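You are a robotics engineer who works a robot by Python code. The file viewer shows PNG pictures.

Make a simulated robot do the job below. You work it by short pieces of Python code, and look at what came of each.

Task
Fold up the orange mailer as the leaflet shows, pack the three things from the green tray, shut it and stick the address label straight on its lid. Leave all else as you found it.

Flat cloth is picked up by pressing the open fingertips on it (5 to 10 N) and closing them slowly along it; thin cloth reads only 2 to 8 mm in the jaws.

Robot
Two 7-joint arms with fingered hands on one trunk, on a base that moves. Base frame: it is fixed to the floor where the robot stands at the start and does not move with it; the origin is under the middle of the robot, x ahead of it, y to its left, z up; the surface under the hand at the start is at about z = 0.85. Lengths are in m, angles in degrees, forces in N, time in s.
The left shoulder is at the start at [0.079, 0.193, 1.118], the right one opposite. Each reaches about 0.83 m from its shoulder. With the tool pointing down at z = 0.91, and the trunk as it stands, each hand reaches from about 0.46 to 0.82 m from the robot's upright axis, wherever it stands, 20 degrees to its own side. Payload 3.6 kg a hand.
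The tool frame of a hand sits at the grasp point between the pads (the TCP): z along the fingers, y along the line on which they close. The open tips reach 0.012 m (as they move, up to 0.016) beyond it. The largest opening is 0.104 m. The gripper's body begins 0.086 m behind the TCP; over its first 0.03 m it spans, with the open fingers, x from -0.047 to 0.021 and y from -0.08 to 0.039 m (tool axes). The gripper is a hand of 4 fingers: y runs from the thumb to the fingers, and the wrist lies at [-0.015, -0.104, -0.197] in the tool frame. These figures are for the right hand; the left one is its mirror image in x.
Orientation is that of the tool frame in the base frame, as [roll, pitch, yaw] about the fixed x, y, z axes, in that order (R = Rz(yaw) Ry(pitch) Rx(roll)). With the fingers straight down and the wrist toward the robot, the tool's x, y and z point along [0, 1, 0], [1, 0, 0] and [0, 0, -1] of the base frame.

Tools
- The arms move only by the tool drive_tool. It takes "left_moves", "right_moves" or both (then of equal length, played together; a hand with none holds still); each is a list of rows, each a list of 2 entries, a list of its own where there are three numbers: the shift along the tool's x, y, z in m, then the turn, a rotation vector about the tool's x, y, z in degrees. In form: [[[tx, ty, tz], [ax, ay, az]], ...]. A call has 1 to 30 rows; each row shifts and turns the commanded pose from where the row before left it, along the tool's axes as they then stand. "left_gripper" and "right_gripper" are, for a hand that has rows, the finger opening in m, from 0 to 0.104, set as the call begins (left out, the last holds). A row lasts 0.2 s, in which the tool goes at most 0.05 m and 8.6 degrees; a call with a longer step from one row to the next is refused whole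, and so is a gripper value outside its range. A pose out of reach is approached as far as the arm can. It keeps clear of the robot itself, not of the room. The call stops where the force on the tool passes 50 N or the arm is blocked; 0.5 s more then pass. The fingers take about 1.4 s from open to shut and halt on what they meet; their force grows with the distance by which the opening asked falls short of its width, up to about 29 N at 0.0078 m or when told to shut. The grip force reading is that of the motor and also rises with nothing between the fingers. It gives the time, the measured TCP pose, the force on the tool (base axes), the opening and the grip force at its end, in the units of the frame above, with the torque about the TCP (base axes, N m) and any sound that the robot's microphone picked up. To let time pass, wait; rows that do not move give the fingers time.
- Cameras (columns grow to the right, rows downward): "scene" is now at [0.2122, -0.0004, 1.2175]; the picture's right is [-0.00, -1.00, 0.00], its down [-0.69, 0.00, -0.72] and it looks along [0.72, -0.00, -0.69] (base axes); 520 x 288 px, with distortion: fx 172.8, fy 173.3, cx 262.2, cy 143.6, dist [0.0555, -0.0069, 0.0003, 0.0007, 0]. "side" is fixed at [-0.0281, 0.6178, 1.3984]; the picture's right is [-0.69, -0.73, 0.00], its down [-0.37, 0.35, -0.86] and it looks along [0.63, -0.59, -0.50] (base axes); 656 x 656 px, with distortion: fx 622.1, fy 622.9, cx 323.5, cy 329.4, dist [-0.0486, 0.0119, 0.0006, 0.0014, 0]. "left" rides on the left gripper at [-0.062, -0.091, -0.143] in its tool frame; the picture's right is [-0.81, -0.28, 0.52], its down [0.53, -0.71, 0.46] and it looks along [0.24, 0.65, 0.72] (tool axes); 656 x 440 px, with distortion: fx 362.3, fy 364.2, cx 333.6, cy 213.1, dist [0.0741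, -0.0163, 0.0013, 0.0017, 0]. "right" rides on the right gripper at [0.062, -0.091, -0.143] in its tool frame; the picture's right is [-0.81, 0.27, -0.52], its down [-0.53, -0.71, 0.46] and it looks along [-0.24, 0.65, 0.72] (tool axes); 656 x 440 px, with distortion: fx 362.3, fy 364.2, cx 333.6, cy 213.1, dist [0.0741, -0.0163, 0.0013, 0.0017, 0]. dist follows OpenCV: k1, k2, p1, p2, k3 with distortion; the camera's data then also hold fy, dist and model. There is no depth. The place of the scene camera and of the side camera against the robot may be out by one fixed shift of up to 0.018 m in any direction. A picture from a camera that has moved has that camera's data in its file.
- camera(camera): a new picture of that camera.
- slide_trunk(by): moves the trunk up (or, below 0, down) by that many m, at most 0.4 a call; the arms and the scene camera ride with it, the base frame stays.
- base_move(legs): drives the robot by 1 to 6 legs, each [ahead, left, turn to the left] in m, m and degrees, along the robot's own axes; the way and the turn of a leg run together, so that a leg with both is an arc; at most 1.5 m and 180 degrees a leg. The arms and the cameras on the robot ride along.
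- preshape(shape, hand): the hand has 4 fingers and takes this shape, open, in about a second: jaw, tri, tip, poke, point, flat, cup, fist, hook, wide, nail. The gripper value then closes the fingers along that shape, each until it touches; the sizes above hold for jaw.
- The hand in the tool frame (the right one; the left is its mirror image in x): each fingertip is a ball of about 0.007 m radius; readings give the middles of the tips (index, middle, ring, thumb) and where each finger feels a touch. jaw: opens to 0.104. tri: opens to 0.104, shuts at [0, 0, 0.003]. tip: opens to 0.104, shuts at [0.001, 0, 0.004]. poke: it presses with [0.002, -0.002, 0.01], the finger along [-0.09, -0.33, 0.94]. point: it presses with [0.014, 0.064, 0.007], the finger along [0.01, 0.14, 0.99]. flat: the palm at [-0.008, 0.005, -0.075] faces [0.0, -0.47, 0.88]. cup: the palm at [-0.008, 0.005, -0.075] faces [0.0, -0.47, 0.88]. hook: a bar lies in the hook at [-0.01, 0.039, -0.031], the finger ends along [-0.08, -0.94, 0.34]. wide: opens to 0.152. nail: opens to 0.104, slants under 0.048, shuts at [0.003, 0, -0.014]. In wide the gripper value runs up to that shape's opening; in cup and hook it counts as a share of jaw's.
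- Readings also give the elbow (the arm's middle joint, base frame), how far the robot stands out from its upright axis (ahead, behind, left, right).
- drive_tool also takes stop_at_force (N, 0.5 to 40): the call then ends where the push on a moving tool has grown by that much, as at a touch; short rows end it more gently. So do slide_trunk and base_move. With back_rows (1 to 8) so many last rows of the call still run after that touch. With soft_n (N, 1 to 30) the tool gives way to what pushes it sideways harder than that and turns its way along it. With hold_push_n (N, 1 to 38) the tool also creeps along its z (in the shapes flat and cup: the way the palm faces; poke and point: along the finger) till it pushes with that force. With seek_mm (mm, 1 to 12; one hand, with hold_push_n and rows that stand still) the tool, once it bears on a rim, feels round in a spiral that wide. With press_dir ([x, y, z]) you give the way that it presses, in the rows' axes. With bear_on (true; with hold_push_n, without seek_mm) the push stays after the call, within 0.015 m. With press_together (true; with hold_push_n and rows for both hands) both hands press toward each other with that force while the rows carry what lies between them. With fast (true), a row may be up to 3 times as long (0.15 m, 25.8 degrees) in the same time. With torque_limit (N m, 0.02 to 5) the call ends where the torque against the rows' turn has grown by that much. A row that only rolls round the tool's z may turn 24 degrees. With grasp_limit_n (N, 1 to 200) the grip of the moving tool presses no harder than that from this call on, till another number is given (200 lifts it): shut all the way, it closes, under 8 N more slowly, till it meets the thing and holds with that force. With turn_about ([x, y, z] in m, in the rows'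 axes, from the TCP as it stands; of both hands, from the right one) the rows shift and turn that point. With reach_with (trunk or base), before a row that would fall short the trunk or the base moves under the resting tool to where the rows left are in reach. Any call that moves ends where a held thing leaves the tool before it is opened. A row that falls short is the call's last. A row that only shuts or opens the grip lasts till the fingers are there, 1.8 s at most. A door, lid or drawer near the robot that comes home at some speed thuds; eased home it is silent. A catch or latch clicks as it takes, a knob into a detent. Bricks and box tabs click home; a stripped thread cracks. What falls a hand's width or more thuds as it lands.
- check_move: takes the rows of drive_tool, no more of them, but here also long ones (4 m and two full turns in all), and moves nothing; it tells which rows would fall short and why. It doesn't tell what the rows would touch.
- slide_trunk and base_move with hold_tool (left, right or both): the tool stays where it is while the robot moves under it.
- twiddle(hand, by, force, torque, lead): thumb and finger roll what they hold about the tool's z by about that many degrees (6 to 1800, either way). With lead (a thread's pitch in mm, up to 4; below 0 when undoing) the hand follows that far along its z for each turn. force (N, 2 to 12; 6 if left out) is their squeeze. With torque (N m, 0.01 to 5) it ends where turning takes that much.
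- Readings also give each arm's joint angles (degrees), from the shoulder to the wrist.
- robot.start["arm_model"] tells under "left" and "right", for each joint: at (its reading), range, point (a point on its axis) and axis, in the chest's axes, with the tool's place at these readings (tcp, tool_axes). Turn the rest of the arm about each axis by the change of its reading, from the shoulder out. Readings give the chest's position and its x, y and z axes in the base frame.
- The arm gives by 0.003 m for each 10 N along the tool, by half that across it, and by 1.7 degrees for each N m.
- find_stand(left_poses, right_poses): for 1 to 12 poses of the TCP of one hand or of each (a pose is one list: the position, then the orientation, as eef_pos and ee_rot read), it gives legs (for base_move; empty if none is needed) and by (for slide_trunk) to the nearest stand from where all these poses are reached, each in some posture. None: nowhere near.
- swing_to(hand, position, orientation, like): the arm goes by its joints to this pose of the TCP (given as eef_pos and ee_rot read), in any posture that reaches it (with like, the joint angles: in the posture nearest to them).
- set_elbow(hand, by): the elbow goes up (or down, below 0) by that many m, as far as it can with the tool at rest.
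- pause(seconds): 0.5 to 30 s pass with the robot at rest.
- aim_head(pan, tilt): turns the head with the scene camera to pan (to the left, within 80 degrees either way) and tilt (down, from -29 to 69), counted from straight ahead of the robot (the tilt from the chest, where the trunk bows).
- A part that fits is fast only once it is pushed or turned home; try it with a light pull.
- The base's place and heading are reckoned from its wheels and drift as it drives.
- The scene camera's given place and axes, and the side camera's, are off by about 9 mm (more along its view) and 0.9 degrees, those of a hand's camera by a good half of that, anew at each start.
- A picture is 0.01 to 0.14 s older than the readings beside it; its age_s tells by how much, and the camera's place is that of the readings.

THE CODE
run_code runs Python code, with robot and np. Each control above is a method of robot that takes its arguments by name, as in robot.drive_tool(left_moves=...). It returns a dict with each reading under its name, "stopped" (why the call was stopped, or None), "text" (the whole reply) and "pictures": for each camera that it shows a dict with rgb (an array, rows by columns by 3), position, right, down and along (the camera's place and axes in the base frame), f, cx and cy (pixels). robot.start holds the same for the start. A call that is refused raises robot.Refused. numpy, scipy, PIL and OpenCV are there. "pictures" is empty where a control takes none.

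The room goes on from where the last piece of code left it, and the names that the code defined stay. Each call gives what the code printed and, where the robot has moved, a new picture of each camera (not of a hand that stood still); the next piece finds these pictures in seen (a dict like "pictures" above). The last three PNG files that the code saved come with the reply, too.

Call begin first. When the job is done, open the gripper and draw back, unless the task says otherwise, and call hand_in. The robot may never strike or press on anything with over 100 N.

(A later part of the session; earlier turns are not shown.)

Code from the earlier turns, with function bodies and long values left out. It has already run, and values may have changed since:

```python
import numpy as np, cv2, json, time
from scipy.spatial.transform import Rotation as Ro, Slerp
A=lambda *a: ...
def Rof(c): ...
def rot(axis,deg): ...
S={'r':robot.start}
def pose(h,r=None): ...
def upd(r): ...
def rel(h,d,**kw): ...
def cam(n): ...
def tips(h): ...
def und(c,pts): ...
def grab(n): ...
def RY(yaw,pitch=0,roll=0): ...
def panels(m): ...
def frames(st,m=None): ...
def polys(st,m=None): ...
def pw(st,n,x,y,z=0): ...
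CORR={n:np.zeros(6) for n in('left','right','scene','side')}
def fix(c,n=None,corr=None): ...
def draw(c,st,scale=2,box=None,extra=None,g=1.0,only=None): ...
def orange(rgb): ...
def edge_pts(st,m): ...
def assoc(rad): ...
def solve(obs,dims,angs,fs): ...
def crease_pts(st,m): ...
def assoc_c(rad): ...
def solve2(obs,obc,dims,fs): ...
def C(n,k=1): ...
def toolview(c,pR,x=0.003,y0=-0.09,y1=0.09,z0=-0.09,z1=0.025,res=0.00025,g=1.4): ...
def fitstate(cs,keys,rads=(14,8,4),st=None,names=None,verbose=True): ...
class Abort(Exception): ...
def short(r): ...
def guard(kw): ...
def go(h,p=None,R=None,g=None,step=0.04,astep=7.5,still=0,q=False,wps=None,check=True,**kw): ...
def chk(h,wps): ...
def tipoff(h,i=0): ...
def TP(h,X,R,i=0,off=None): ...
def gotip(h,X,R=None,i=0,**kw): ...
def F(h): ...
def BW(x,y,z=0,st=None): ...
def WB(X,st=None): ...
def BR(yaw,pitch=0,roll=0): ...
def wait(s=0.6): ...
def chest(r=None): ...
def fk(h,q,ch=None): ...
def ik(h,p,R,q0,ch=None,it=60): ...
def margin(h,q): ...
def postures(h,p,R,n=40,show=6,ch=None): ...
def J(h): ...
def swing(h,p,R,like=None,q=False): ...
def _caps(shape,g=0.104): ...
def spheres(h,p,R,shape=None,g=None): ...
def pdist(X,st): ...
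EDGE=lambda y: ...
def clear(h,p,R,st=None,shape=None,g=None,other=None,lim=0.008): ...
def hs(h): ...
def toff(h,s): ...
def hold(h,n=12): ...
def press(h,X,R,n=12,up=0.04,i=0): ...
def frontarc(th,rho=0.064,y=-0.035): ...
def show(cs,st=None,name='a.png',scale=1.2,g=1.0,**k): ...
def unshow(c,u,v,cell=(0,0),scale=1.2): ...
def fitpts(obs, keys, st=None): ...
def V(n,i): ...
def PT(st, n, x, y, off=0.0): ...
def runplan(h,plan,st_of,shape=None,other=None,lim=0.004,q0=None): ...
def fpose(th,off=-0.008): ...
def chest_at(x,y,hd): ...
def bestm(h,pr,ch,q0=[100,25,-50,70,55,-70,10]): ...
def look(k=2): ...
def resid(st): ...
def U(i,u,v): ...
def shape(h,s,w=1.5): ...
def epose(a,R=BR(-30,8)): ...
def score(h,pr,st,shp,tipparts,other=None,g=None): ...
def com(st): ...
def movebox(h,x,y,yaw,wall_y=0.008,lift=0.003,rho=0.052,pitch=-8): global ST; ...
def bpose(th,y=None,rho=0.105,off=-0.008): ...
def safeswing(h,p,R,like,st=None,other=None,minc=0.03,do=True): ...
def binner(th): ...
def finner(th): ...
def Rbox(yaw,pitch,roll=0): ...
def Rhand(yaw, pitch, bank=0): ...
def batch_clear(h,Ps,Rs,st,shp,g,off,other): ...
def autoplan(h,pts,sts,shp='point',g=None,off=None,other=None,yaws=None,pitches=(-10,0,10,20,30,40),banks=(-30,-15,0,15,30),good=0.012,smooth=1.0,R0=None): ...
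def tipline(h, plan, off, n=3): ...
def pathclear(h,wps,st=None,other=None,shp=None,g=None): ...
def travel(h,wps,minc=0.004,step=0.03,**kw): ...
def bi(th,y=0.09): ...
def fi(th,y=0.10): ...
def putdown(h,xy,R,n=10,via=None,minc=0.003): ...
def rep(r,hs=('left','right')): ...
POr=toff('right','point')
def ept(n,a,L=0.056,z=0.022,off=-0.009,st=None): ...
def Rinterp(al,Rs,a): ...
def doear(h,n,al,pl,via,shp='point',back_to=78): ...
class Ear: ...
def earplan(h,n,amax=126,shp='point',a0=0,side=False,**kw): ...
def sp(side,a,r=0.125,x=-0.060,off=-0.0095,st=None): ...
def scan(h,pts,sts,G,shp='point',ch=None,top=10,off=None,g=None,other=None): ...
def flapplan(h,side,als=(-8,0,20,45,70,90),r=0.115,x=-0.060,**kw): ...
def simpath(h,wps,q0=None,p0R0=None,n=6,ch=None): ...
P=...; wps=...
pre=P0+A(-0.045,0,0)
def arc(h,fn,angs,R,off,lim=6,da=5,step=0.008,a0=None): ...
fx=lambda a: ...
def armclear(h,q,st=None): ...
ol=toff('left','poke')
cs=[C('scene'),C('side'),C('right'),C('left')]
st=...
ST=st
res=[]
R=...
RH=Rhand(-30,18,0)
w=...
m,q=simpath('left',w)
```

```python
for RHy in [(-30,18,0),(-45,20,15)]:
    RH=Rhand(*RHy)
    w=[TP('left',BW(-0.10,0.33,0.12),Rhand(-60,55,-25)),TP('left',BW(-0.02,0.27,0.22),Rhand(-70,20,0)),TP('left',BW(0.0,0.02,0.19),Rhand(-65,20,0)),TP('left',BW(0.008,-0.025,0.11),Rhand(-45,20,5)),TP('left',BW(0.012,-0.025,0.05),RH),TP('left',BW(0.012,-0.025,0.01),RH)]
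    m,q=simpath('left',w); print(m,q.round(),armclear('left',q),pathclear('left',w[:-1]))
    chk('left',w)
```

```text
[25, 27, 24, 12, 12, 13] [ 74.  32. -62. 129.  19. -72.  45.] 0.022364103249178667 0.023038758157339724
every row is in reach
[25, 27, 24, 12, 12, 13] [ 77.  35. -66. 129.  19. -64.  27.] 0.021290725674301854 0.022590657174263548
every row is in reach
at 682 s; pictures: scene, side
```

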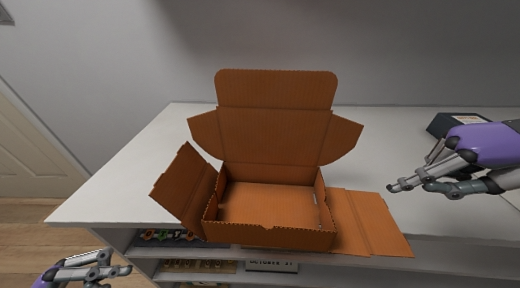

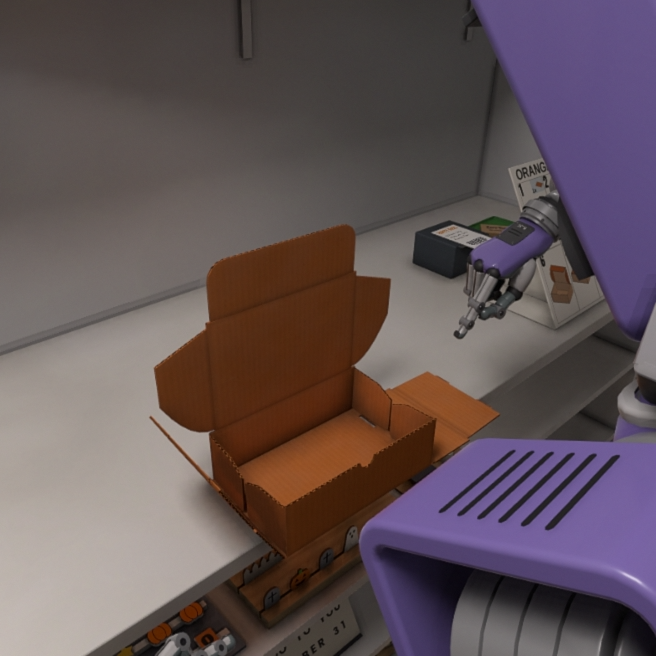

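```python
RH=Rhand(-38,19,8)
travel('left',w[:4],minc=0.01,astep=6)
q,e=ik('left',*TP('left',BW(0.012,-0.025,0.007),RH),J('left'))
print(J('left'),armclear('left',J('left')),armclear('left',q))
if armclear('left',q)>0.008:
    putdown('left',(0.012,-0.025),RH,30,via=[(0.012,-0.025,0.05)])
    print(armclear('left',J('left')))
RSr=Rhand(58,78,42); P=[sp('R',a,r=0.115,x=-0.052) for a in (-8,0,20,45,70,90)]
pre=P[0][0]+A(-0.055,0,0)
wps=[(pre+A(0.0,-0.08,0.14)-Rhand(60,55,25)@POr,Rhand(60,55,25)),(pre-RSr@POr,RSr)]+[(p[0]-RSr@POr,RSr) for p in P]
print(simpath('right',wps),[round(1000*batch_clear('right',w[0][None],RSr[None],dict(p[1],sideR=max(0,p[1]['sideR'])),'point',None,POr,hs('left'))[0]) for w,p in zip(wps[2:],P)])
chk('right',wps)
```

```text
[ 86.6  33.  -52.1 131.5  43.6 -73.7  28.9] 0.031064904336095066 0.022190181944731914
t 691.4 STOP: stopped in row 7 (left hand): the force on the tool changed by as much as was asked; the commanded p
  left [0.412, 0.1775, 0.862] [161.1, -7.9, 47.9] F [0.5, 0.1, 0.5] w 0.0 g 0.0 [[-0.0047, 0.001, 0.0097], None, None, None]
hold left [-3.9  4.8 27.9] [ 0.0097 -0.0256  0.0069]
0.024441850414410653
([1, -99, -99, -99, -99, -99, -99, -99], array([ 168.9263,  146.    , -146.    ,  137.1373,  160.1454,  -25.3451,  -86.6008])) [24, 8, 14, 14, 14, 14]
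every row is in reach
at 693 s; pictures: scene, left, side
```

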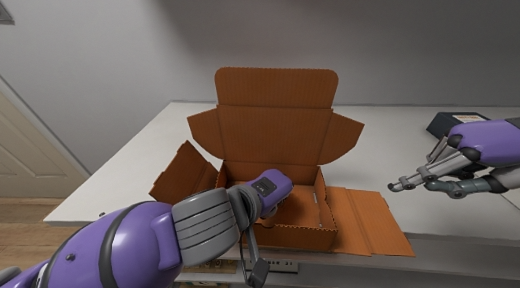

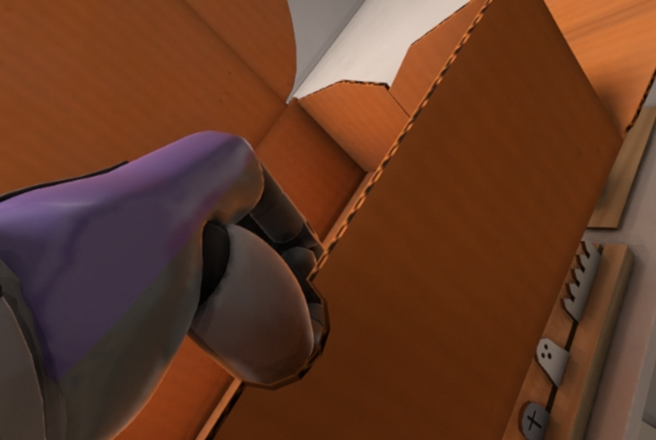

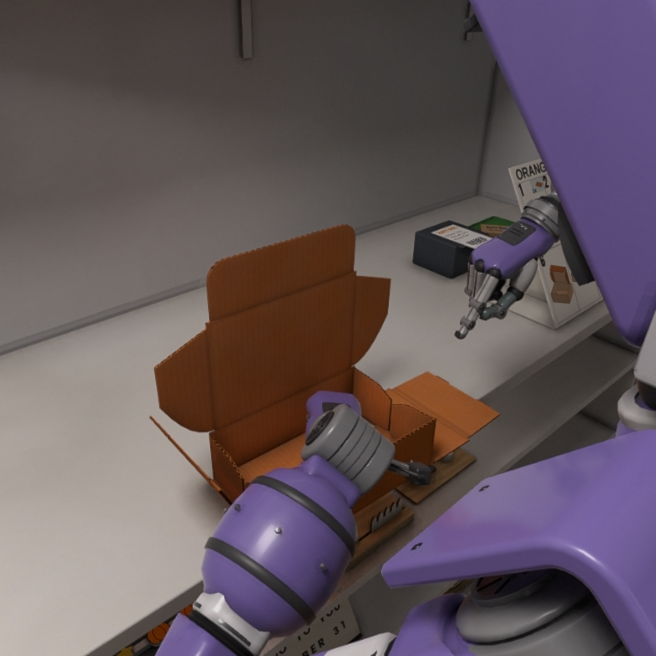

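```python
print(J('right'),S['r']['right_elbow'],pose('right')[0])
for first in [(pre+A(0.0,-0.08,0.14),(60,55,25)),(pre+A(0.04,-0.14,0.10),(65,50,20)),(pre+A(0.02,-0.12,0.06),(62,60,30))]:
    R1=Rhand(*first[1]); w=[(first[0]-R1@POr,R1)]+wps[1:]
    print(simpath('right',w,n=10))
print(postures('right',*wps[2]))
```

```text
[ 91.6  87.  -46.9 117.6 127.7 -68.  -46.6] [0.0599, -0.2912, 1.1157] [ 0.3389 -0.0377  1.0049]
([1, -99, -99, -99, -99, -99, -99, -99], array([ 168.9191,  146.    , -146.    ,  137.1375,  160.1741,  -25.3435,  -86.6288]))
([-99, -99, -99, -99, -99, -99, -99, -99], array([ 168.9191,  146.    , -146.    ,  137.1375,  160.1741,  -25.3435,  -86.6288]))
([-99, -99, -99, -99, -99, -99, -99, -99], array([ 168.9191,  146.    , -146.    ,  137.1375,  160.1741,  -25.3435,  -86.6288]))
54 [  3.  45. -12.  90.  10.  60.  69.] [-0.07 -0.2   0.91]
54 [  3.  45. -12.  90.  10.  60.  69.] [-0.07 -0.2   0.91]
47 [  3.  24.  11.  90. -23.  63.  94.] [-0.09 -0.11  0.86]
46 [ 18.  61. -44.  90.  38.  69.  49.] [-0.   -0.25  0.95]
41 [  5.  18.  17.  90. -33.  66. 101.] [-0.09 -0.09  0.84]
29 [  8.   9.  27.  90. 135. -73. -70.] [-0.08 -0.04  0.83]
[(np.float64(54.17623629413599), array([  2.9965,  44.7381, -11.8259,  89.8238,  10.0705,  60.3218,  69.1487]), array([-0.0667, -0.1968,  0.9053])), (np.float64(54.17544750795027), array([  3.0146,  44.8014, -11.9083,  89.8246,  10.1746,  60.3339,  69.0695]), array([-0.0665, -0.197 ,  0.9055])), (np.float64(47.0575979330117), array([  2.8071,  24.0576,  10.9975,  89.8447, -23.2125,  62.903 ,  94.3494]), array([-0.0945, -0.1137,  0.8557])), (np.float64(46.36844565886456), array([ 17.5731,  61.3952, -44.1241,  89.8301,  38.0356,  68.6316,  48.7463]), array([-0.0039, -0.2456,  0.9501])), (np.float64(40.80823935509245), array([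  4.5033,  17.8082,  17.3515,  89.8329, -32.6111,  66.1634, 101.1343]), array([-0.0928, -0.0851,  0.8424])), (np.float64(29.257765880979036), array([  8.1912,   8.9425,  26.8405,  89.8377, 134.7422, -72.648 , -70.3262]), array([-0.0812, -0.0429,  0.8258])), (np.float64(28.665480638181037), array([  52.9962,   67.4538,  -93.9364,   89.8369, -122.4127,  -81.5899, -143.3345]), array([ 0.0679, -0.2585,  0.9804])), (np.float64(26.174694416050542), array([ 11.5831,   3.1747,  33.7116,  89.8397, -53.2011,  78.0886, 114.5364]), array([-0.0669, -0.0149,  0.817 ])), (np.float64(26.081464069664605), array([  64.9342,   66.4767, -110.073 ,   89.8652, -117.344 ,  -86.0431, -145.9185]), array([ 0.0901, -0.2566,  0.987 ])), (np.float64(17.679522362734115), array([ 18.6377,  -5.3205,  45.817 ,  89.8352, -65.0576,  88.3043, 120.6572]), array([-0.0336,  0.0267,  0.808 ])), (np.float64(15.923249916983039), array([ 20.545 ,  -7.0768,  48.8009,  89.8358, 112.336 , -90.8519, -58.2288]), array([-0.0244,  0.0352,  0.807 ])), (np.float64(11.5827108074754), array([ 26.3726, -11.4173,  57.5353,  89.8835, 105.2947, -98.1807, -55.7303]), array([0.004 , 0.0562, 0.8064])), (np.float64(11.085389083315768), array([ 27.2306, -11.9146,  58.7528,  89.8414, 104.3539, -99.2051, -55.4472]), array([0.0081, 0.0586, 0.8065])), (np.float64(5.926932359165747), array([  35.9078,  -15.8802,   70.9189,   89.8427,   95.4166, -109.0731,  -53.676 ]), array([0.0493, 0.0774, 0.8112])), (np.float64(4.365983035924984), array([  37.3463,  -16.3287,   72.8848,   89.8369,   94.0052, -110.634 ,  -53.5421]), array([0.056 , 0.0795, 0.8124])), (np.float64(1.0), array([ 40.5467, -17.1399,  77.2261,  89.8421, -89.11  , 114.    , 126.6279]), array([0.0708, 0.0833, 0.8155])), (np.float64(1.0), array([  2.1048,  28.0628,   6.9116,  89.837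 , 163.    , -61.4179, -90.3009]), array([-0.0931, -0.1313,  0.8647])), (np.float64(1.0), array([   4.603 ,   48.9395,  -17.6973,   89.8379, -163.    ,  -61.4188, -116.0642]), array([-0.0549, -0.2109,  0.9161])), (np.float64(1.0), array([ 40.5422, -17.139 ,  77.2201,  89.8421, -89.1057, 114.    , 126.6278]), array([0.0708, 0.0833, 0.8155]))]
at 693 s; pictures: none, as the robot has not moved
```

```python
upd(robot.set_elbow(hand='right',by=-0.14)); print(J('right'),S['r']['right_elbow'],F('left'))
m,q=simpath('right',wps,n=10); print(m,q.round())
if min(m)>5:
    travel('right',wps[:2],minc=0.015,astep=6,step=0.025)
    print(J('right'),WB(tips('right')[0]),F('left'))
    cs=look(1); st=fitstate(cs,['x','y','yaw','back','lid'],st=ST,names=['wing','tuck','in'],rads=(8,4,3)); show(cs,st,name='a.png')
```

```text
[ 58.8  54.4   8.9 117.6 106.3 -99.8 -30.5] [0.1275, -0.2351, 0.9732] [-3.6  5.3 29.8]
[15, 14, 14, 16, 14, 11, 6, 1] [ 13. -22.  36. 129. 101. -77. -38.]
at 695 s; pictures: scene, side
```

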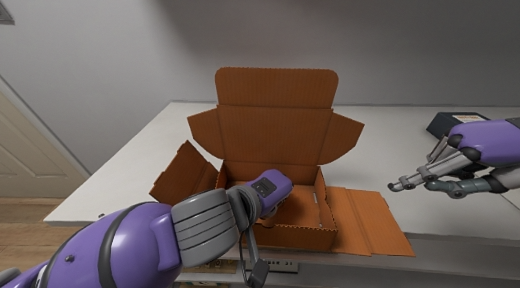

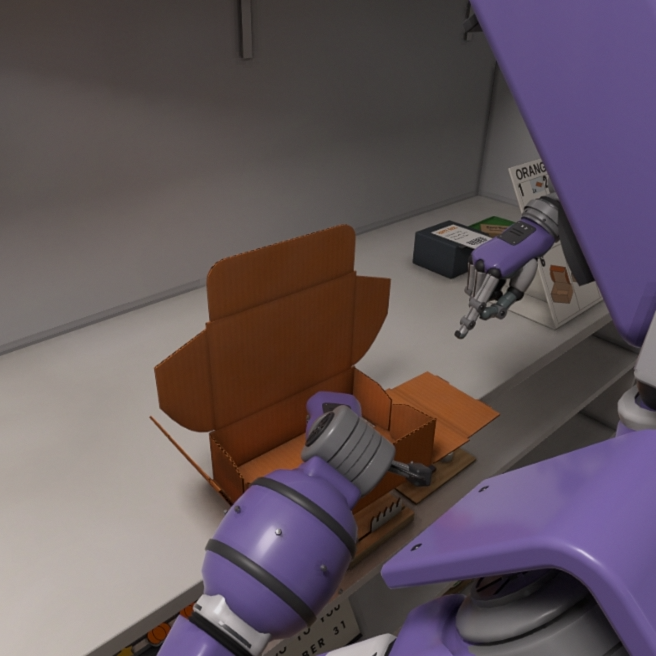

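```python
RfR=lambda a:Rhand(*[np.interp(a,[10,90],v) for v in([68,74],[76,52],[42,28])])
fR=lambda a:sp('R',a,r=np.interp(a,[65,90],[0.115,0.108]),x=np.interp(a,[20,60],[-0.050,-0.040]))[0]
als=(-8,0,20,45,70,95); pre=fR(-8)+A(-0.055,0,0)
R1=Rhand(68,55,25)
wps=[(pre+A(0.0,-0.08,0.12)-R1@POr,R1),(pre-RfR(0)@POr,RfR(0))]+[(fR(a)-RfR(a)@POr,RfR(a)) for a in als]
m,q=simpath('right',wps,n=10); print(m,q.round())
print([round(1000*batch_clear('right',w[0][None],w[1][None],dict(ST,sideR=min(90,max(0,a))),'point',None,POr,hs('left'))[0]) for w,a in zip(wps[2:],als)])
if min(m)>5:
    travel('right',wps[:2],minc=0.015,astep=6,step=0.025)
    print(J('right'),WB(tips('right')[0]),F('left'))
    cs=look(1); st=fitstate(cs,['x','y','yaw','back','lid'],st=ST,names=['wing','tuck','in'],rads=(8,4,3)); show(cs,st,name='a.png')
```

```text
[10, 11, 17, 21, 22, 23, 23, 24] [ 31.  15.  26. 115. 105. -90. -32.]
[23, 7, 14, 14, 14, 4]
[  7.8  10.9  32.6  87.4 130.2 -88.1 -63.8] [-0.107  -0.2347 -0.0293] [-3.5  5.2 29.3]
fit {'x': 0.4034, 'y': 0.201, 'yaw': -4.0, 'back': 88.9, 'lid': 2.4} med 0.48 n 145
at 700 s; pictures: scene, right, side, a.png
```

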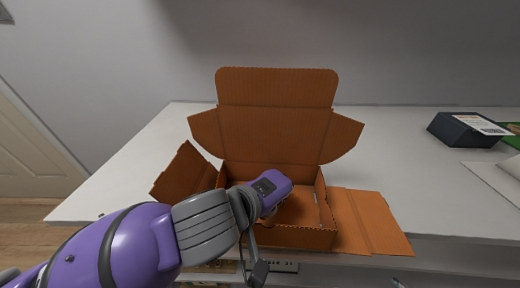

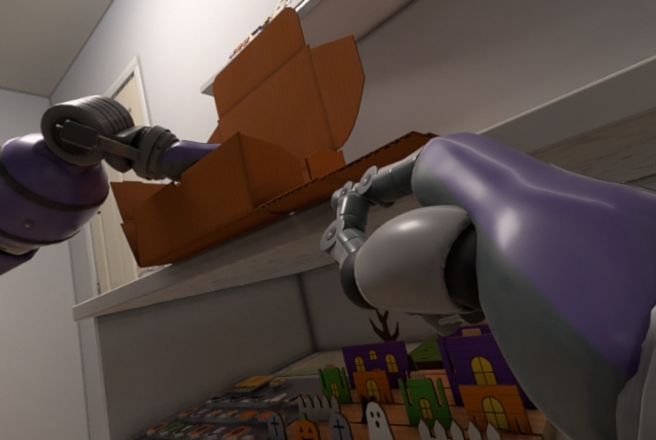

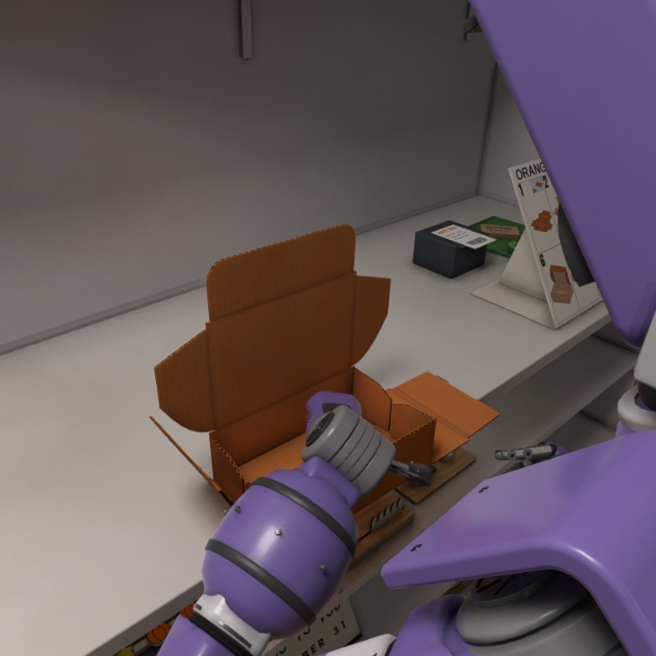

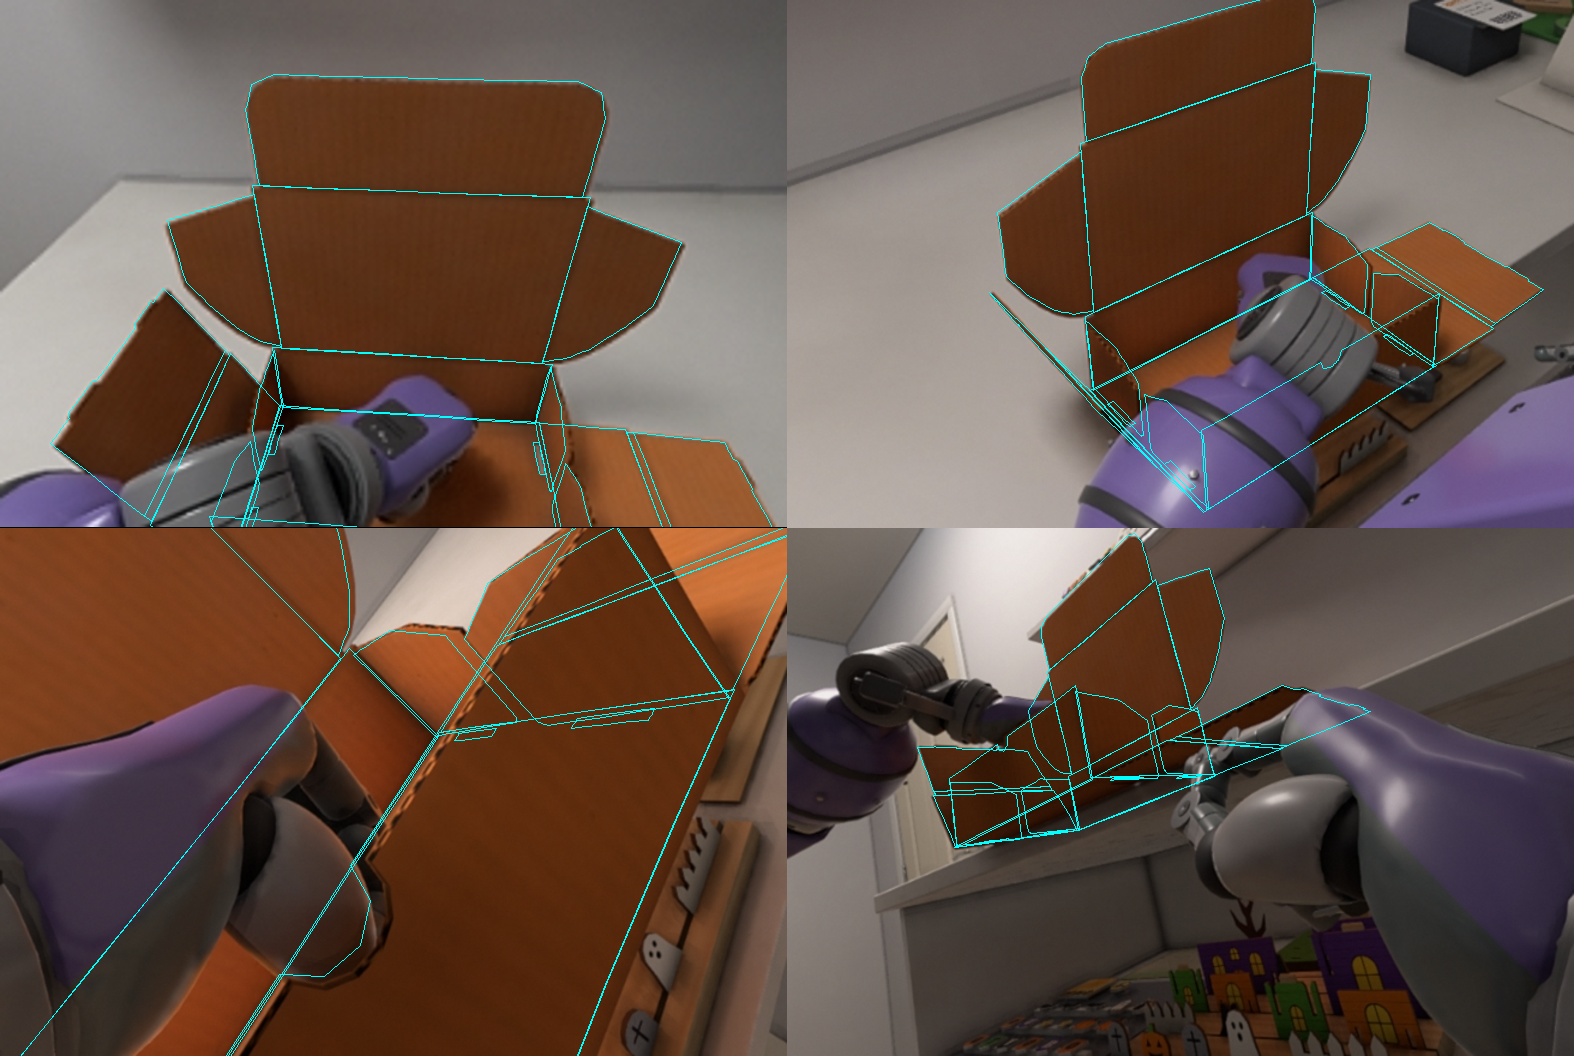

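```python
ST=dict(st,front=90,beR=82)
r=go('right',wps=[(fR(-8)-RfR(0)@POr,RfR(0))],step=0.006,stop_at_force=2.5,q=True)
print(WB(tips('right')[0]))
arc('right',fR,[2,15,35,55,70,80,88,95],RfR,POr,a0=-8,lim=3.5)
wait(2)
cs=look(1); st=fitstate(cs,['sideR','stripR'],st=dict(ST,sideR=88,stripR=15),names=['in'],rads=(10,6,3)); show(cs,st,name='a.png')
```

```text
[-0.0538 -0.2299 -0.0293]
2 [ 0.  -0.2 -0. ]; 15 [-0.3 -0.5 -0.7]; 35 [-0.5 -1.2 -1.1]; 55 [-0.1 -0.7 -0.6]; 70 [-0.1 -1.  -0.5]; 80 [ 0.1 -0.7  0.2]; 88 [ 0.2 -0.9  0.6]; 95 [-0.5 -1.6 -0. ]; 
fit {'sideR': 87.6, 'stripR': 18.3} med 0.44 n 47
at 719 s; pictures: scene, right, side, a.png
```

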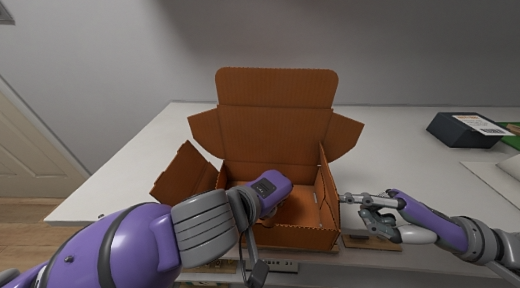

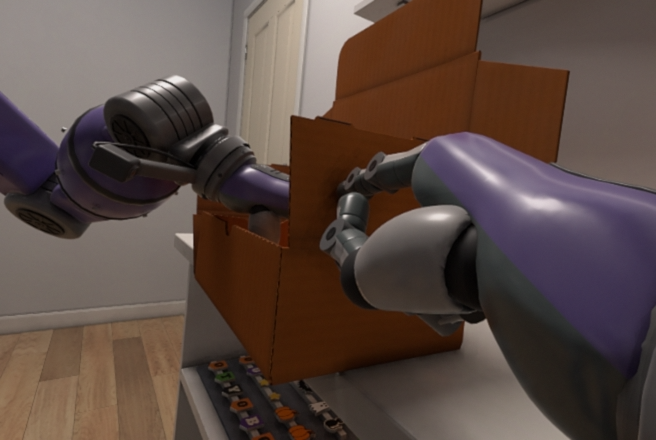

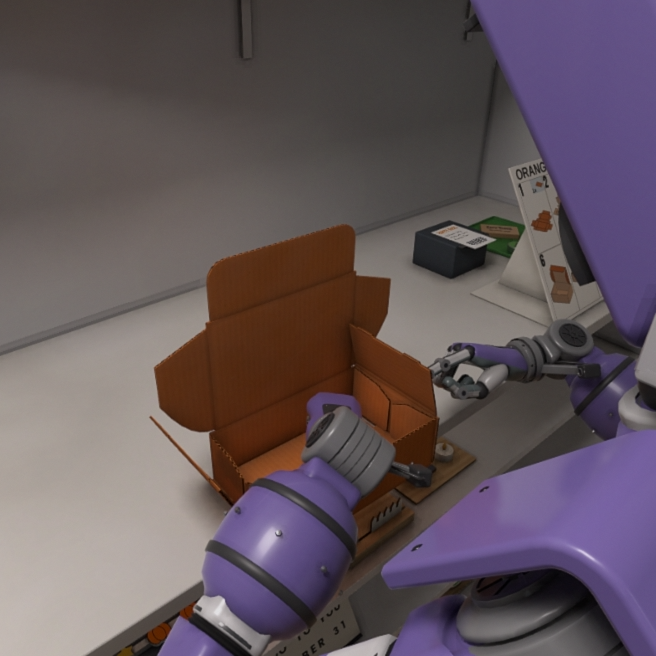

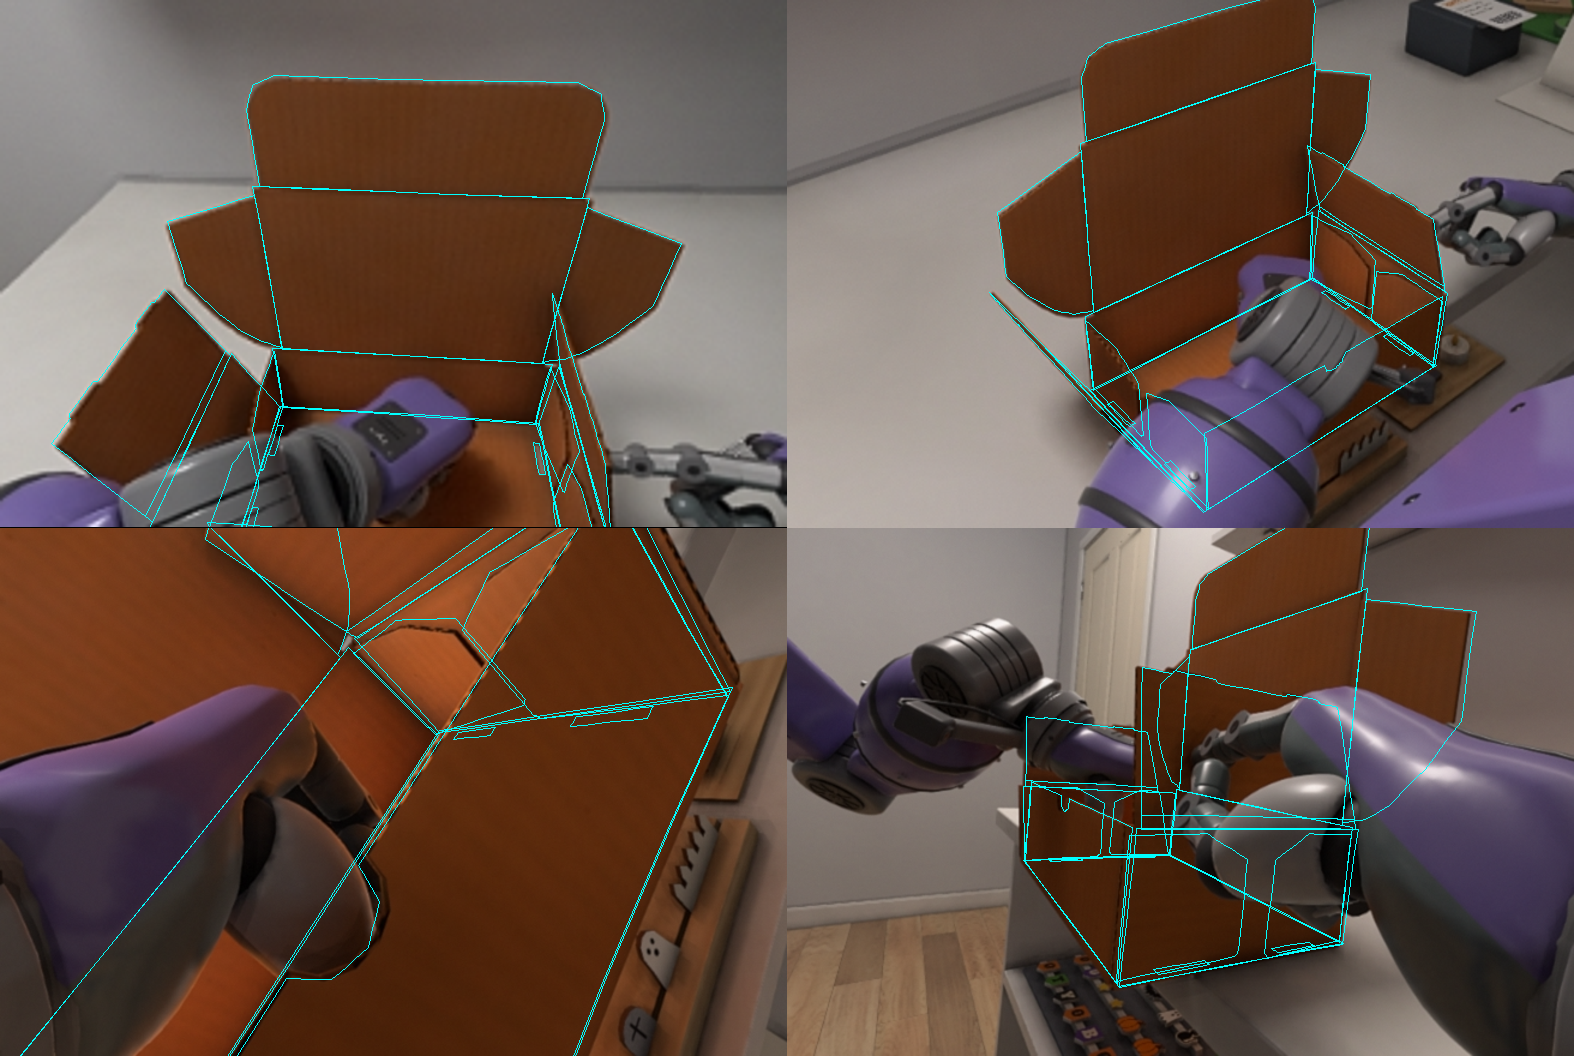

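```python
arc('right',fR,[70,45],RfR,POr,a0=95,lim=3.5)
rel('right',(-0.02,-0.08,0.03),step=0.015,q=True)
ST=dict(ST,sideR=63,stripR=0,beR=90)
res=[]
for ypb in [(y,p,b) for y in (-60,-45,-30,-15) for p in (20,28,36) for b in (-15,0,15)]:
    R=Rhand(*ypb); p=BW(0.0665,0.0,0.015)-R@ol
    c=batch_clear('left',p[None],R[None],ST,'poke',None,ol,None)[0]
    if c<0.004: continue
    q,e=ik('left',p,R,J('left')); res.append((round(margin('left',q)) if e<1e-3 else -99,round(c*1000),round(armclear('left',q)*1000),ypb,clear('left',p,R,ST,'poke',lim=0.006)))
res.sort(key=lambda k:-(min(k[0],20)+3*min(k[1],11)+min(k[2],20)))
for r_ in res[:8]: print(r_)
```

```text
70 [ 0.1 -0.3 -0.1]; 45 [-0.1  0.2  0.1];
at 726 s; pictures: scene, right, side
```

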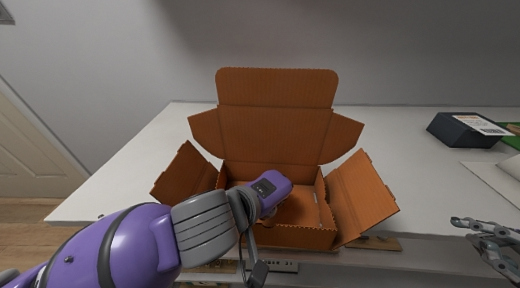

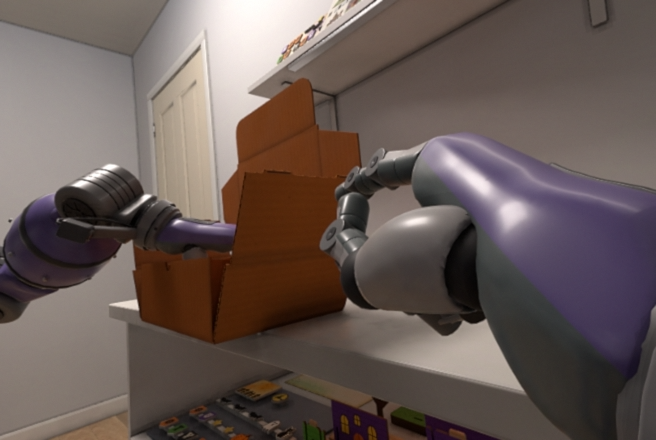

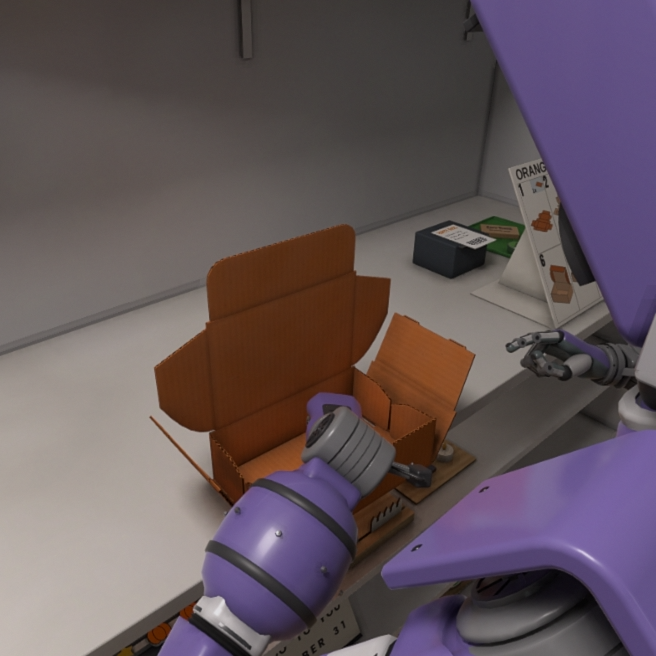

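```python
rel('left',(0,0,0.02),step=0.01,q=True)
travel('left',[TP('left',BW(0.008,-0.025,0.11),Rhand(-45,20,5)),TP('left',BW(0.0,0.04,0.19),Rhand(-65,20,0)),TP('left',BW(-0.0,0.27,0.22),Rhand(-70,20,0))],minc=0.006)
cs=look(1); st=fitstate(cs,['x','y','yaw','back','lid','sideL','sideR','front'],st=ST,names=['wing','tuck','in','slot','front'],rads=(10,6,3)); show(cs,st,name='a.png'); ST=st
for ypb in [(60,45,20),(65,40,10),(70,50,30),(55,55,20)]:
    R=Rhand(*ypb); w=[TP('right',BW(-0.14,-0.2,0.06),R),TP('right',BW(-0.11,0.0,0.018),R),TP('right',BW(-0.087,0,0.018),R)]
    print(ypb,simpath('right',w+[(w[-1][0]+A(0.09,0,0),R)]),clear('right',*w[-1],ST,lim=0.01),clear('right',w[-1][0]+A(0.09,0,0),R,dict(ST,x=ST['x']+0.09),lim=0.01),pathclear('right',w[:2]))
```

```text
fit {'x': 0.4035, 'y': 0.2007, 'yaw': -4.0, 'back': 92.0, 'lid': -1.8, 'sideL': 62.4, 'sideR': 63.2, 'front': 92.3} med 0.48 n 231
(60, 45, 20) ([19, 9, 10, 15], array([ 24.9538,   7.3724,   3.2934, 117.2125,  78.2947, -63.8102, -42.3699])) ['floor/mid 9', 'floor/ring -2', 'front/index 4', 'front/itip 1', 'front/mid 6', 'front/palm -7', 'front/ring -4', 'feR/palm 0', 'sideR/palm 8'] ['floor/mid 9', 'floor/ring -2', 'front/index 4', 'front/itip 1', 'front/mid 6', 'front/palm -7', 'front/ring -4', 'feR/palm 0', 'sideR/palm 8', 'table/mid -8', 'table/palm 6', 'table/ring -8', 'table/thbase 1', 'table/thtip 3', 'table/thumb 0', 'table/wrist 3'] 0.015952804246434617
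(65, 40, 10) ([19, 8, 9, 14], array([ 30.6204,  13.1293,   0.6825, 116.6628,  77.3795, -67.6183, -45.5536])) ['floor/mid 9', 'floor/ring -1', 'front/index 3', 'front/itip 1', 'front/mid 0', 'front/palm -15', 'front/ring -8', 'feR/palm -6', 'sideR/palm 3'] ['floor/mid 9', 'floor/ring -1', 'front/index 3', 'front/itip 1', 'front/mid 0', 'front/palm -15', 'front/ring -8', 'feR/palm -6', 'sideR/palm 3', 'table/mid -6', 'table/ring -6', 'table/thbase -1', 'table/thtip 6', 'table/thumb 4'] 0.008101947299350029
(70, 50, 30) ([28, 18, 19, 24], array([ 29.812 ,  11.4238,   1.0704, 106.6132,  92.492 , -66.8205, -42.8885])) ['floor/mid 1', 'floor/palm -5', 'floor/ring -9', 'front/index 2', 'front/itip 1', 'front/mid -5', 'front/palm -16', 'front/ring -5', 'feR/palm -13', 'sideR/palm -10'] ['floor/mid 1', 'floor/palm -5', 'floor/ring -9', 'front/index 2', 'front/itip 1', 'front/mid -5', 'front/palm -16', 'front/ring -5', 'feR/palm -13', 'sideR/palm -10', 'table/mid -8', 'table/palm -16', 'table/ring -8', 'table/thbase -9', 'table/thtip 0', 'table/thumb -6', 'table/wrist -30'] 0.0007262704454359704
(55, 55, 20) ([20, 12, 14, 15], array([ 18.6512,  -6.6793,   9.1294, 115.8595,  81.32  , -61.9411, -57.5789])) ['floor/ring 4', 'front/index 6', 'front/itip 1', 'front/palm 8', 'front/ring 4'] ['floor/ring 4', 'front/index 6', 'front/itip 1', 'front/palm 8', 'front/ring 4', 'table/mid -8', 'table/palm -9', 'table/ring -8', 'table/thbase 8', 'table/thtip -6', 'table/thumb -7'] 0.0241974423411428
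at 731 s; pictures: scene, left, side, a.png
```

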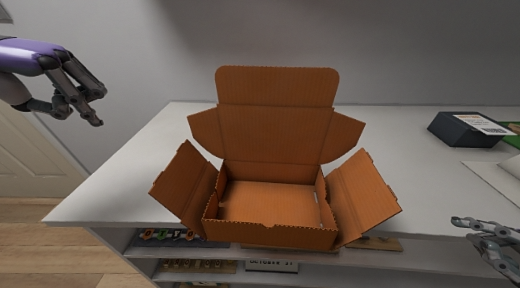

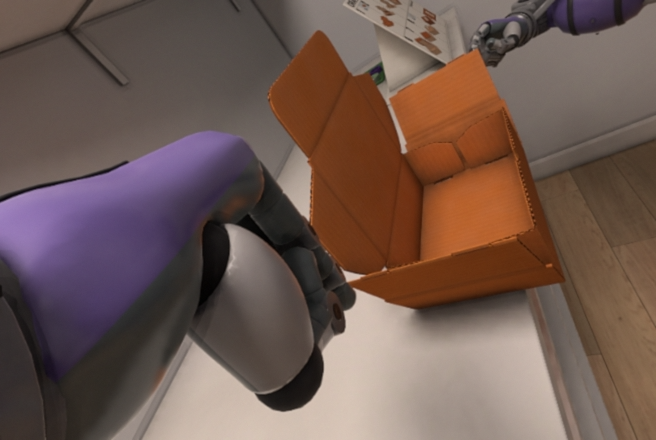

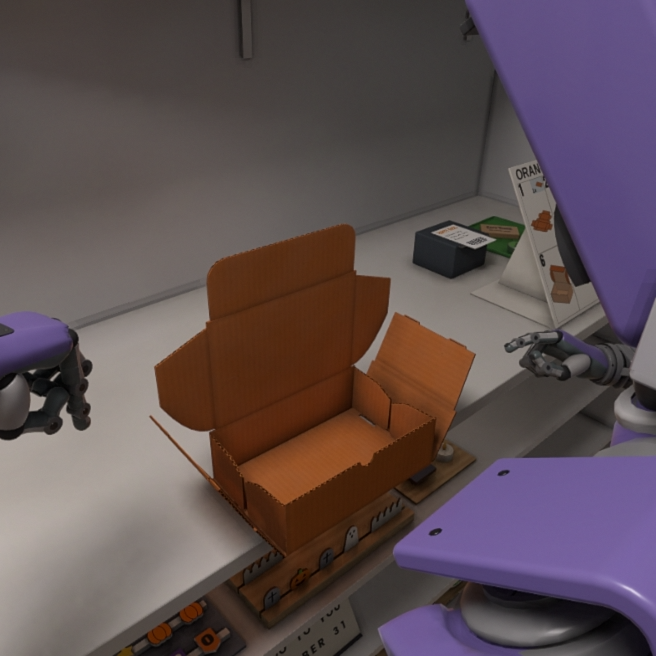

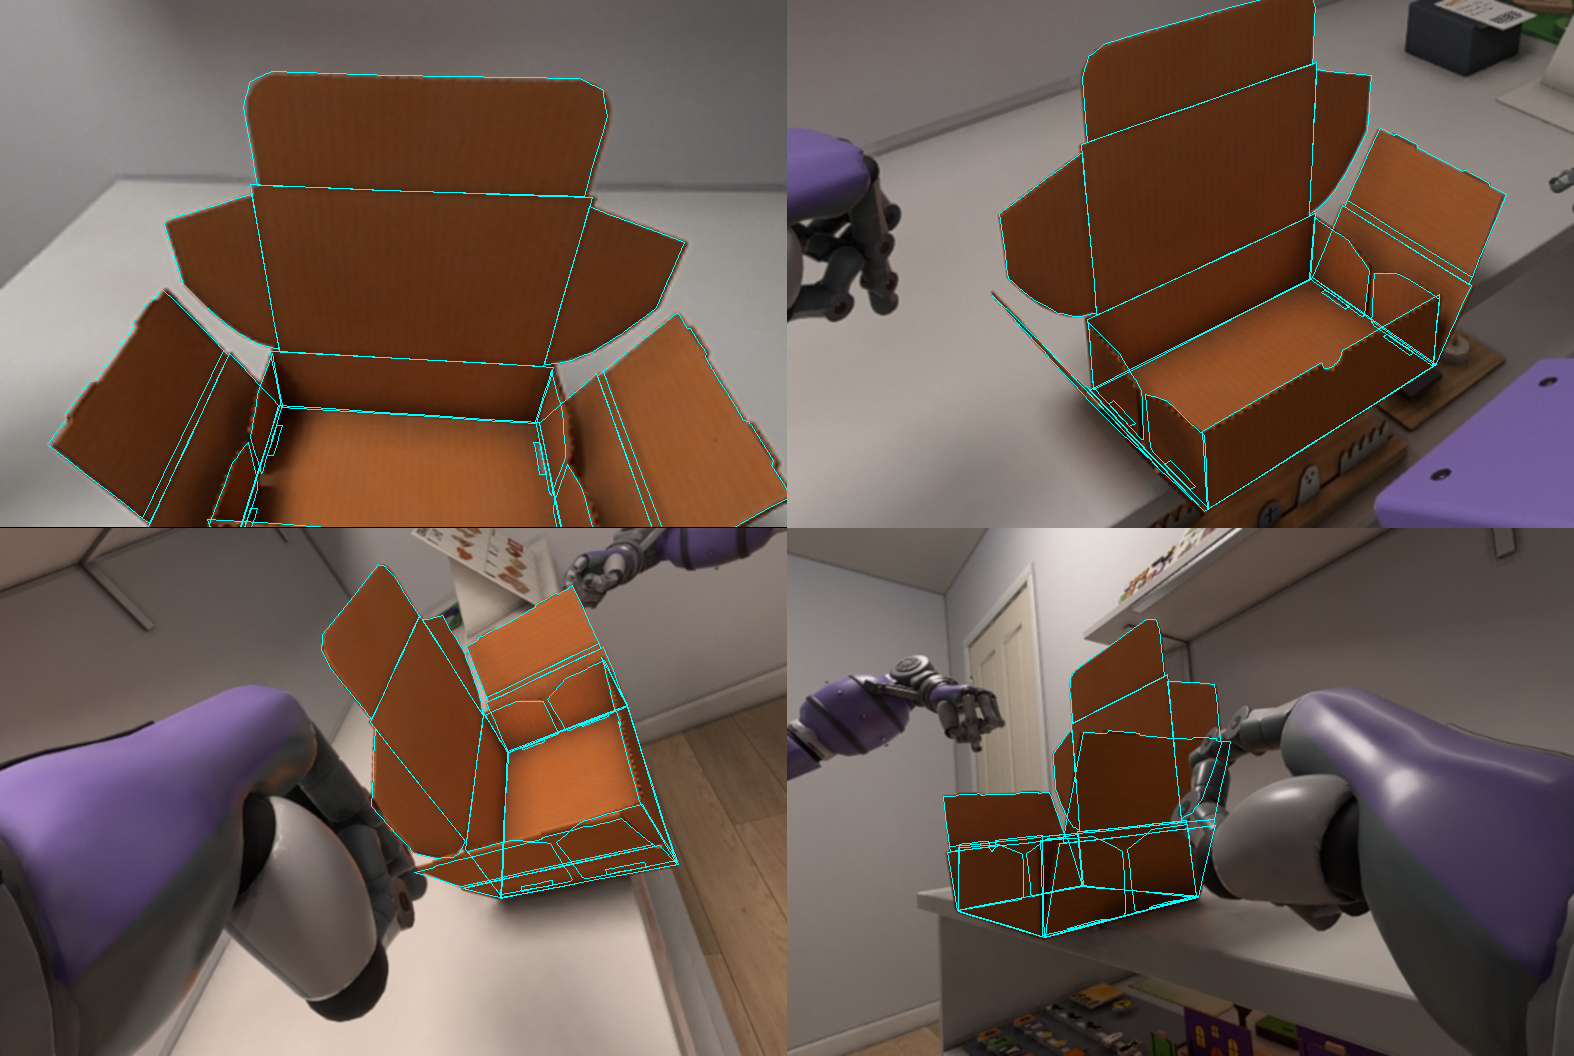

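```python
res=[]
for ypb in [(y,p,b) for y in (0,15,30,45,60) for p in (-10,0,10,20) for b in (-15,0,15)]:
    R=Rhand(*ypb); p=BW(0.0675,0.0,0.016)-R@POr
    c=batch_clear('right',p[None],R[None],ST,'point',None,POr,None)[0]
    if c<0.006: continue
    q,e=ik('right',p,R,A(100,25,-50,70,55,-70,10)); res.append((round(margin('right',q)) if e<1e-3 else -99,round(c*1000),round(armclear('right',q)*1000),ypb,clear('right',p,R,ST,'point',lim=0.006)))
res.sort(key=lambda k:-(min(k[0],20)+3*min(k[1],11)+min(k[2],25)))
for r_ in res[:8]: print(r_)
print(J('right'))
```

```text
(11, 13, 17, (0, 10, 15), ['back/itip 1'])
(10, 6, 25, (0, 20, 0), ['back/itip 1'])
(11, 7, 20, (15, 20, -15), ['back/itip 1'])
(12, 13, 2, (15, 10, 0), ['back/itip 1'])
(11, 13, 2, (15, 10, 15), ['back/index 6', 'back/itip 1'])
(12, 13, -2, (30, 10, -15), ['back/itip 1'])
(14, 13, -9, (0, 0, 15), ['back/index 5', 'back/itip 1'])
(5, 13, 0, (0, 10, 0), ['back/itip 1'])
[ 14.5  30.8  37.2  96.3 134.4 -85.8 -45.1]
at 731 s; pictures: none, as the robot has not moved
```

```python
EP=[A(EDGE(0.2),0.2,0),A(EDGE(1.2),1.2,0)]
def EDGE(y): return EP[0][0]+(EP[1][0]-EP[0][0])/(EP[1][1]-EP[0][1])*(y-EP[0][1])
DR=[np.eye(3),np.zeros(3)]  # old room coordinates -> present odometry
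def redrift(s0,s1):
    Rz=rot([0,0,1],s1['yaw']-s0['yaw']); t=A(s1['x'],s1['y'],0)-Rz@A(s0['x'],s0['y'],0)
    raw=cam('side'); c=fix(dict(raw),'side'); P=Rz@A(c['position'])+t; R2=np.array([c['right'],c['down'],c['along']])@Rz.T
    R=Rof(raw); U_,_,Vt=np.linalg.svd(R); R=U_@Vt
    CORR['side']=np.r_[R@(P-A(raw['position'])),Ro.from_matrix(R2@R.T).as_rotvec()]
    EP[0]=Rz@EP[0]+t; EP[1]=Rz@EP[1]+t; DR[0]=Rz@DR[0]; DR[1]=Rz@DR[1]+t
    print('drift',round(s1['x']-s0['x'],4),round(s1['y']-s0['y'],4),round(s1['yaw']-s0['yaw'],2))
cs=look(1); s0=fitstate([cs[0],cs[2],cs[3]],['x','y','yaw'],st=ST,names=['wing','tuck','in','slot','front'],rads=(6,3))
r=upd(robot.base_move(legs=[[-0.08,0,0]])); rep(r); print(r['robot x, y, heading'])
cs=look(1); s1=fitstate([cs[0],cs[2],cs[3]],['x','y','yaw'],st=ST,names=['wing','tuck','in','slot','front'],rads=(14,8,4,3))
redrift(s0,s1); ST=s1
show(look(1),ST,name='a.png')
```

```text
fit {'x': 0.4032, 'y': 0.1998, 'yaw': -4.0} med 0.46 n 168
  left [0.3421, 0.48, 1.0738] [159.8, 0.2, 15.7] F [-0.6, 0.4, -0.6] w 0.0 g 0.1 
  right [0.2151, -0.0989, 0.9012] [114.7, -36.2, 156.8] F [1.1, -0.5, -0.4] w 0.0961 g 0.1 
[-0.1378, 0.2103, 0.0]
fit {'x': 0.4033, 'y': 0.1985, 'yaw': -4.0} med 0.25 n 146
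drift 0.0001 -0.0014 0.06
at 733 s; pictures: scene, right, left, side, a.png
```

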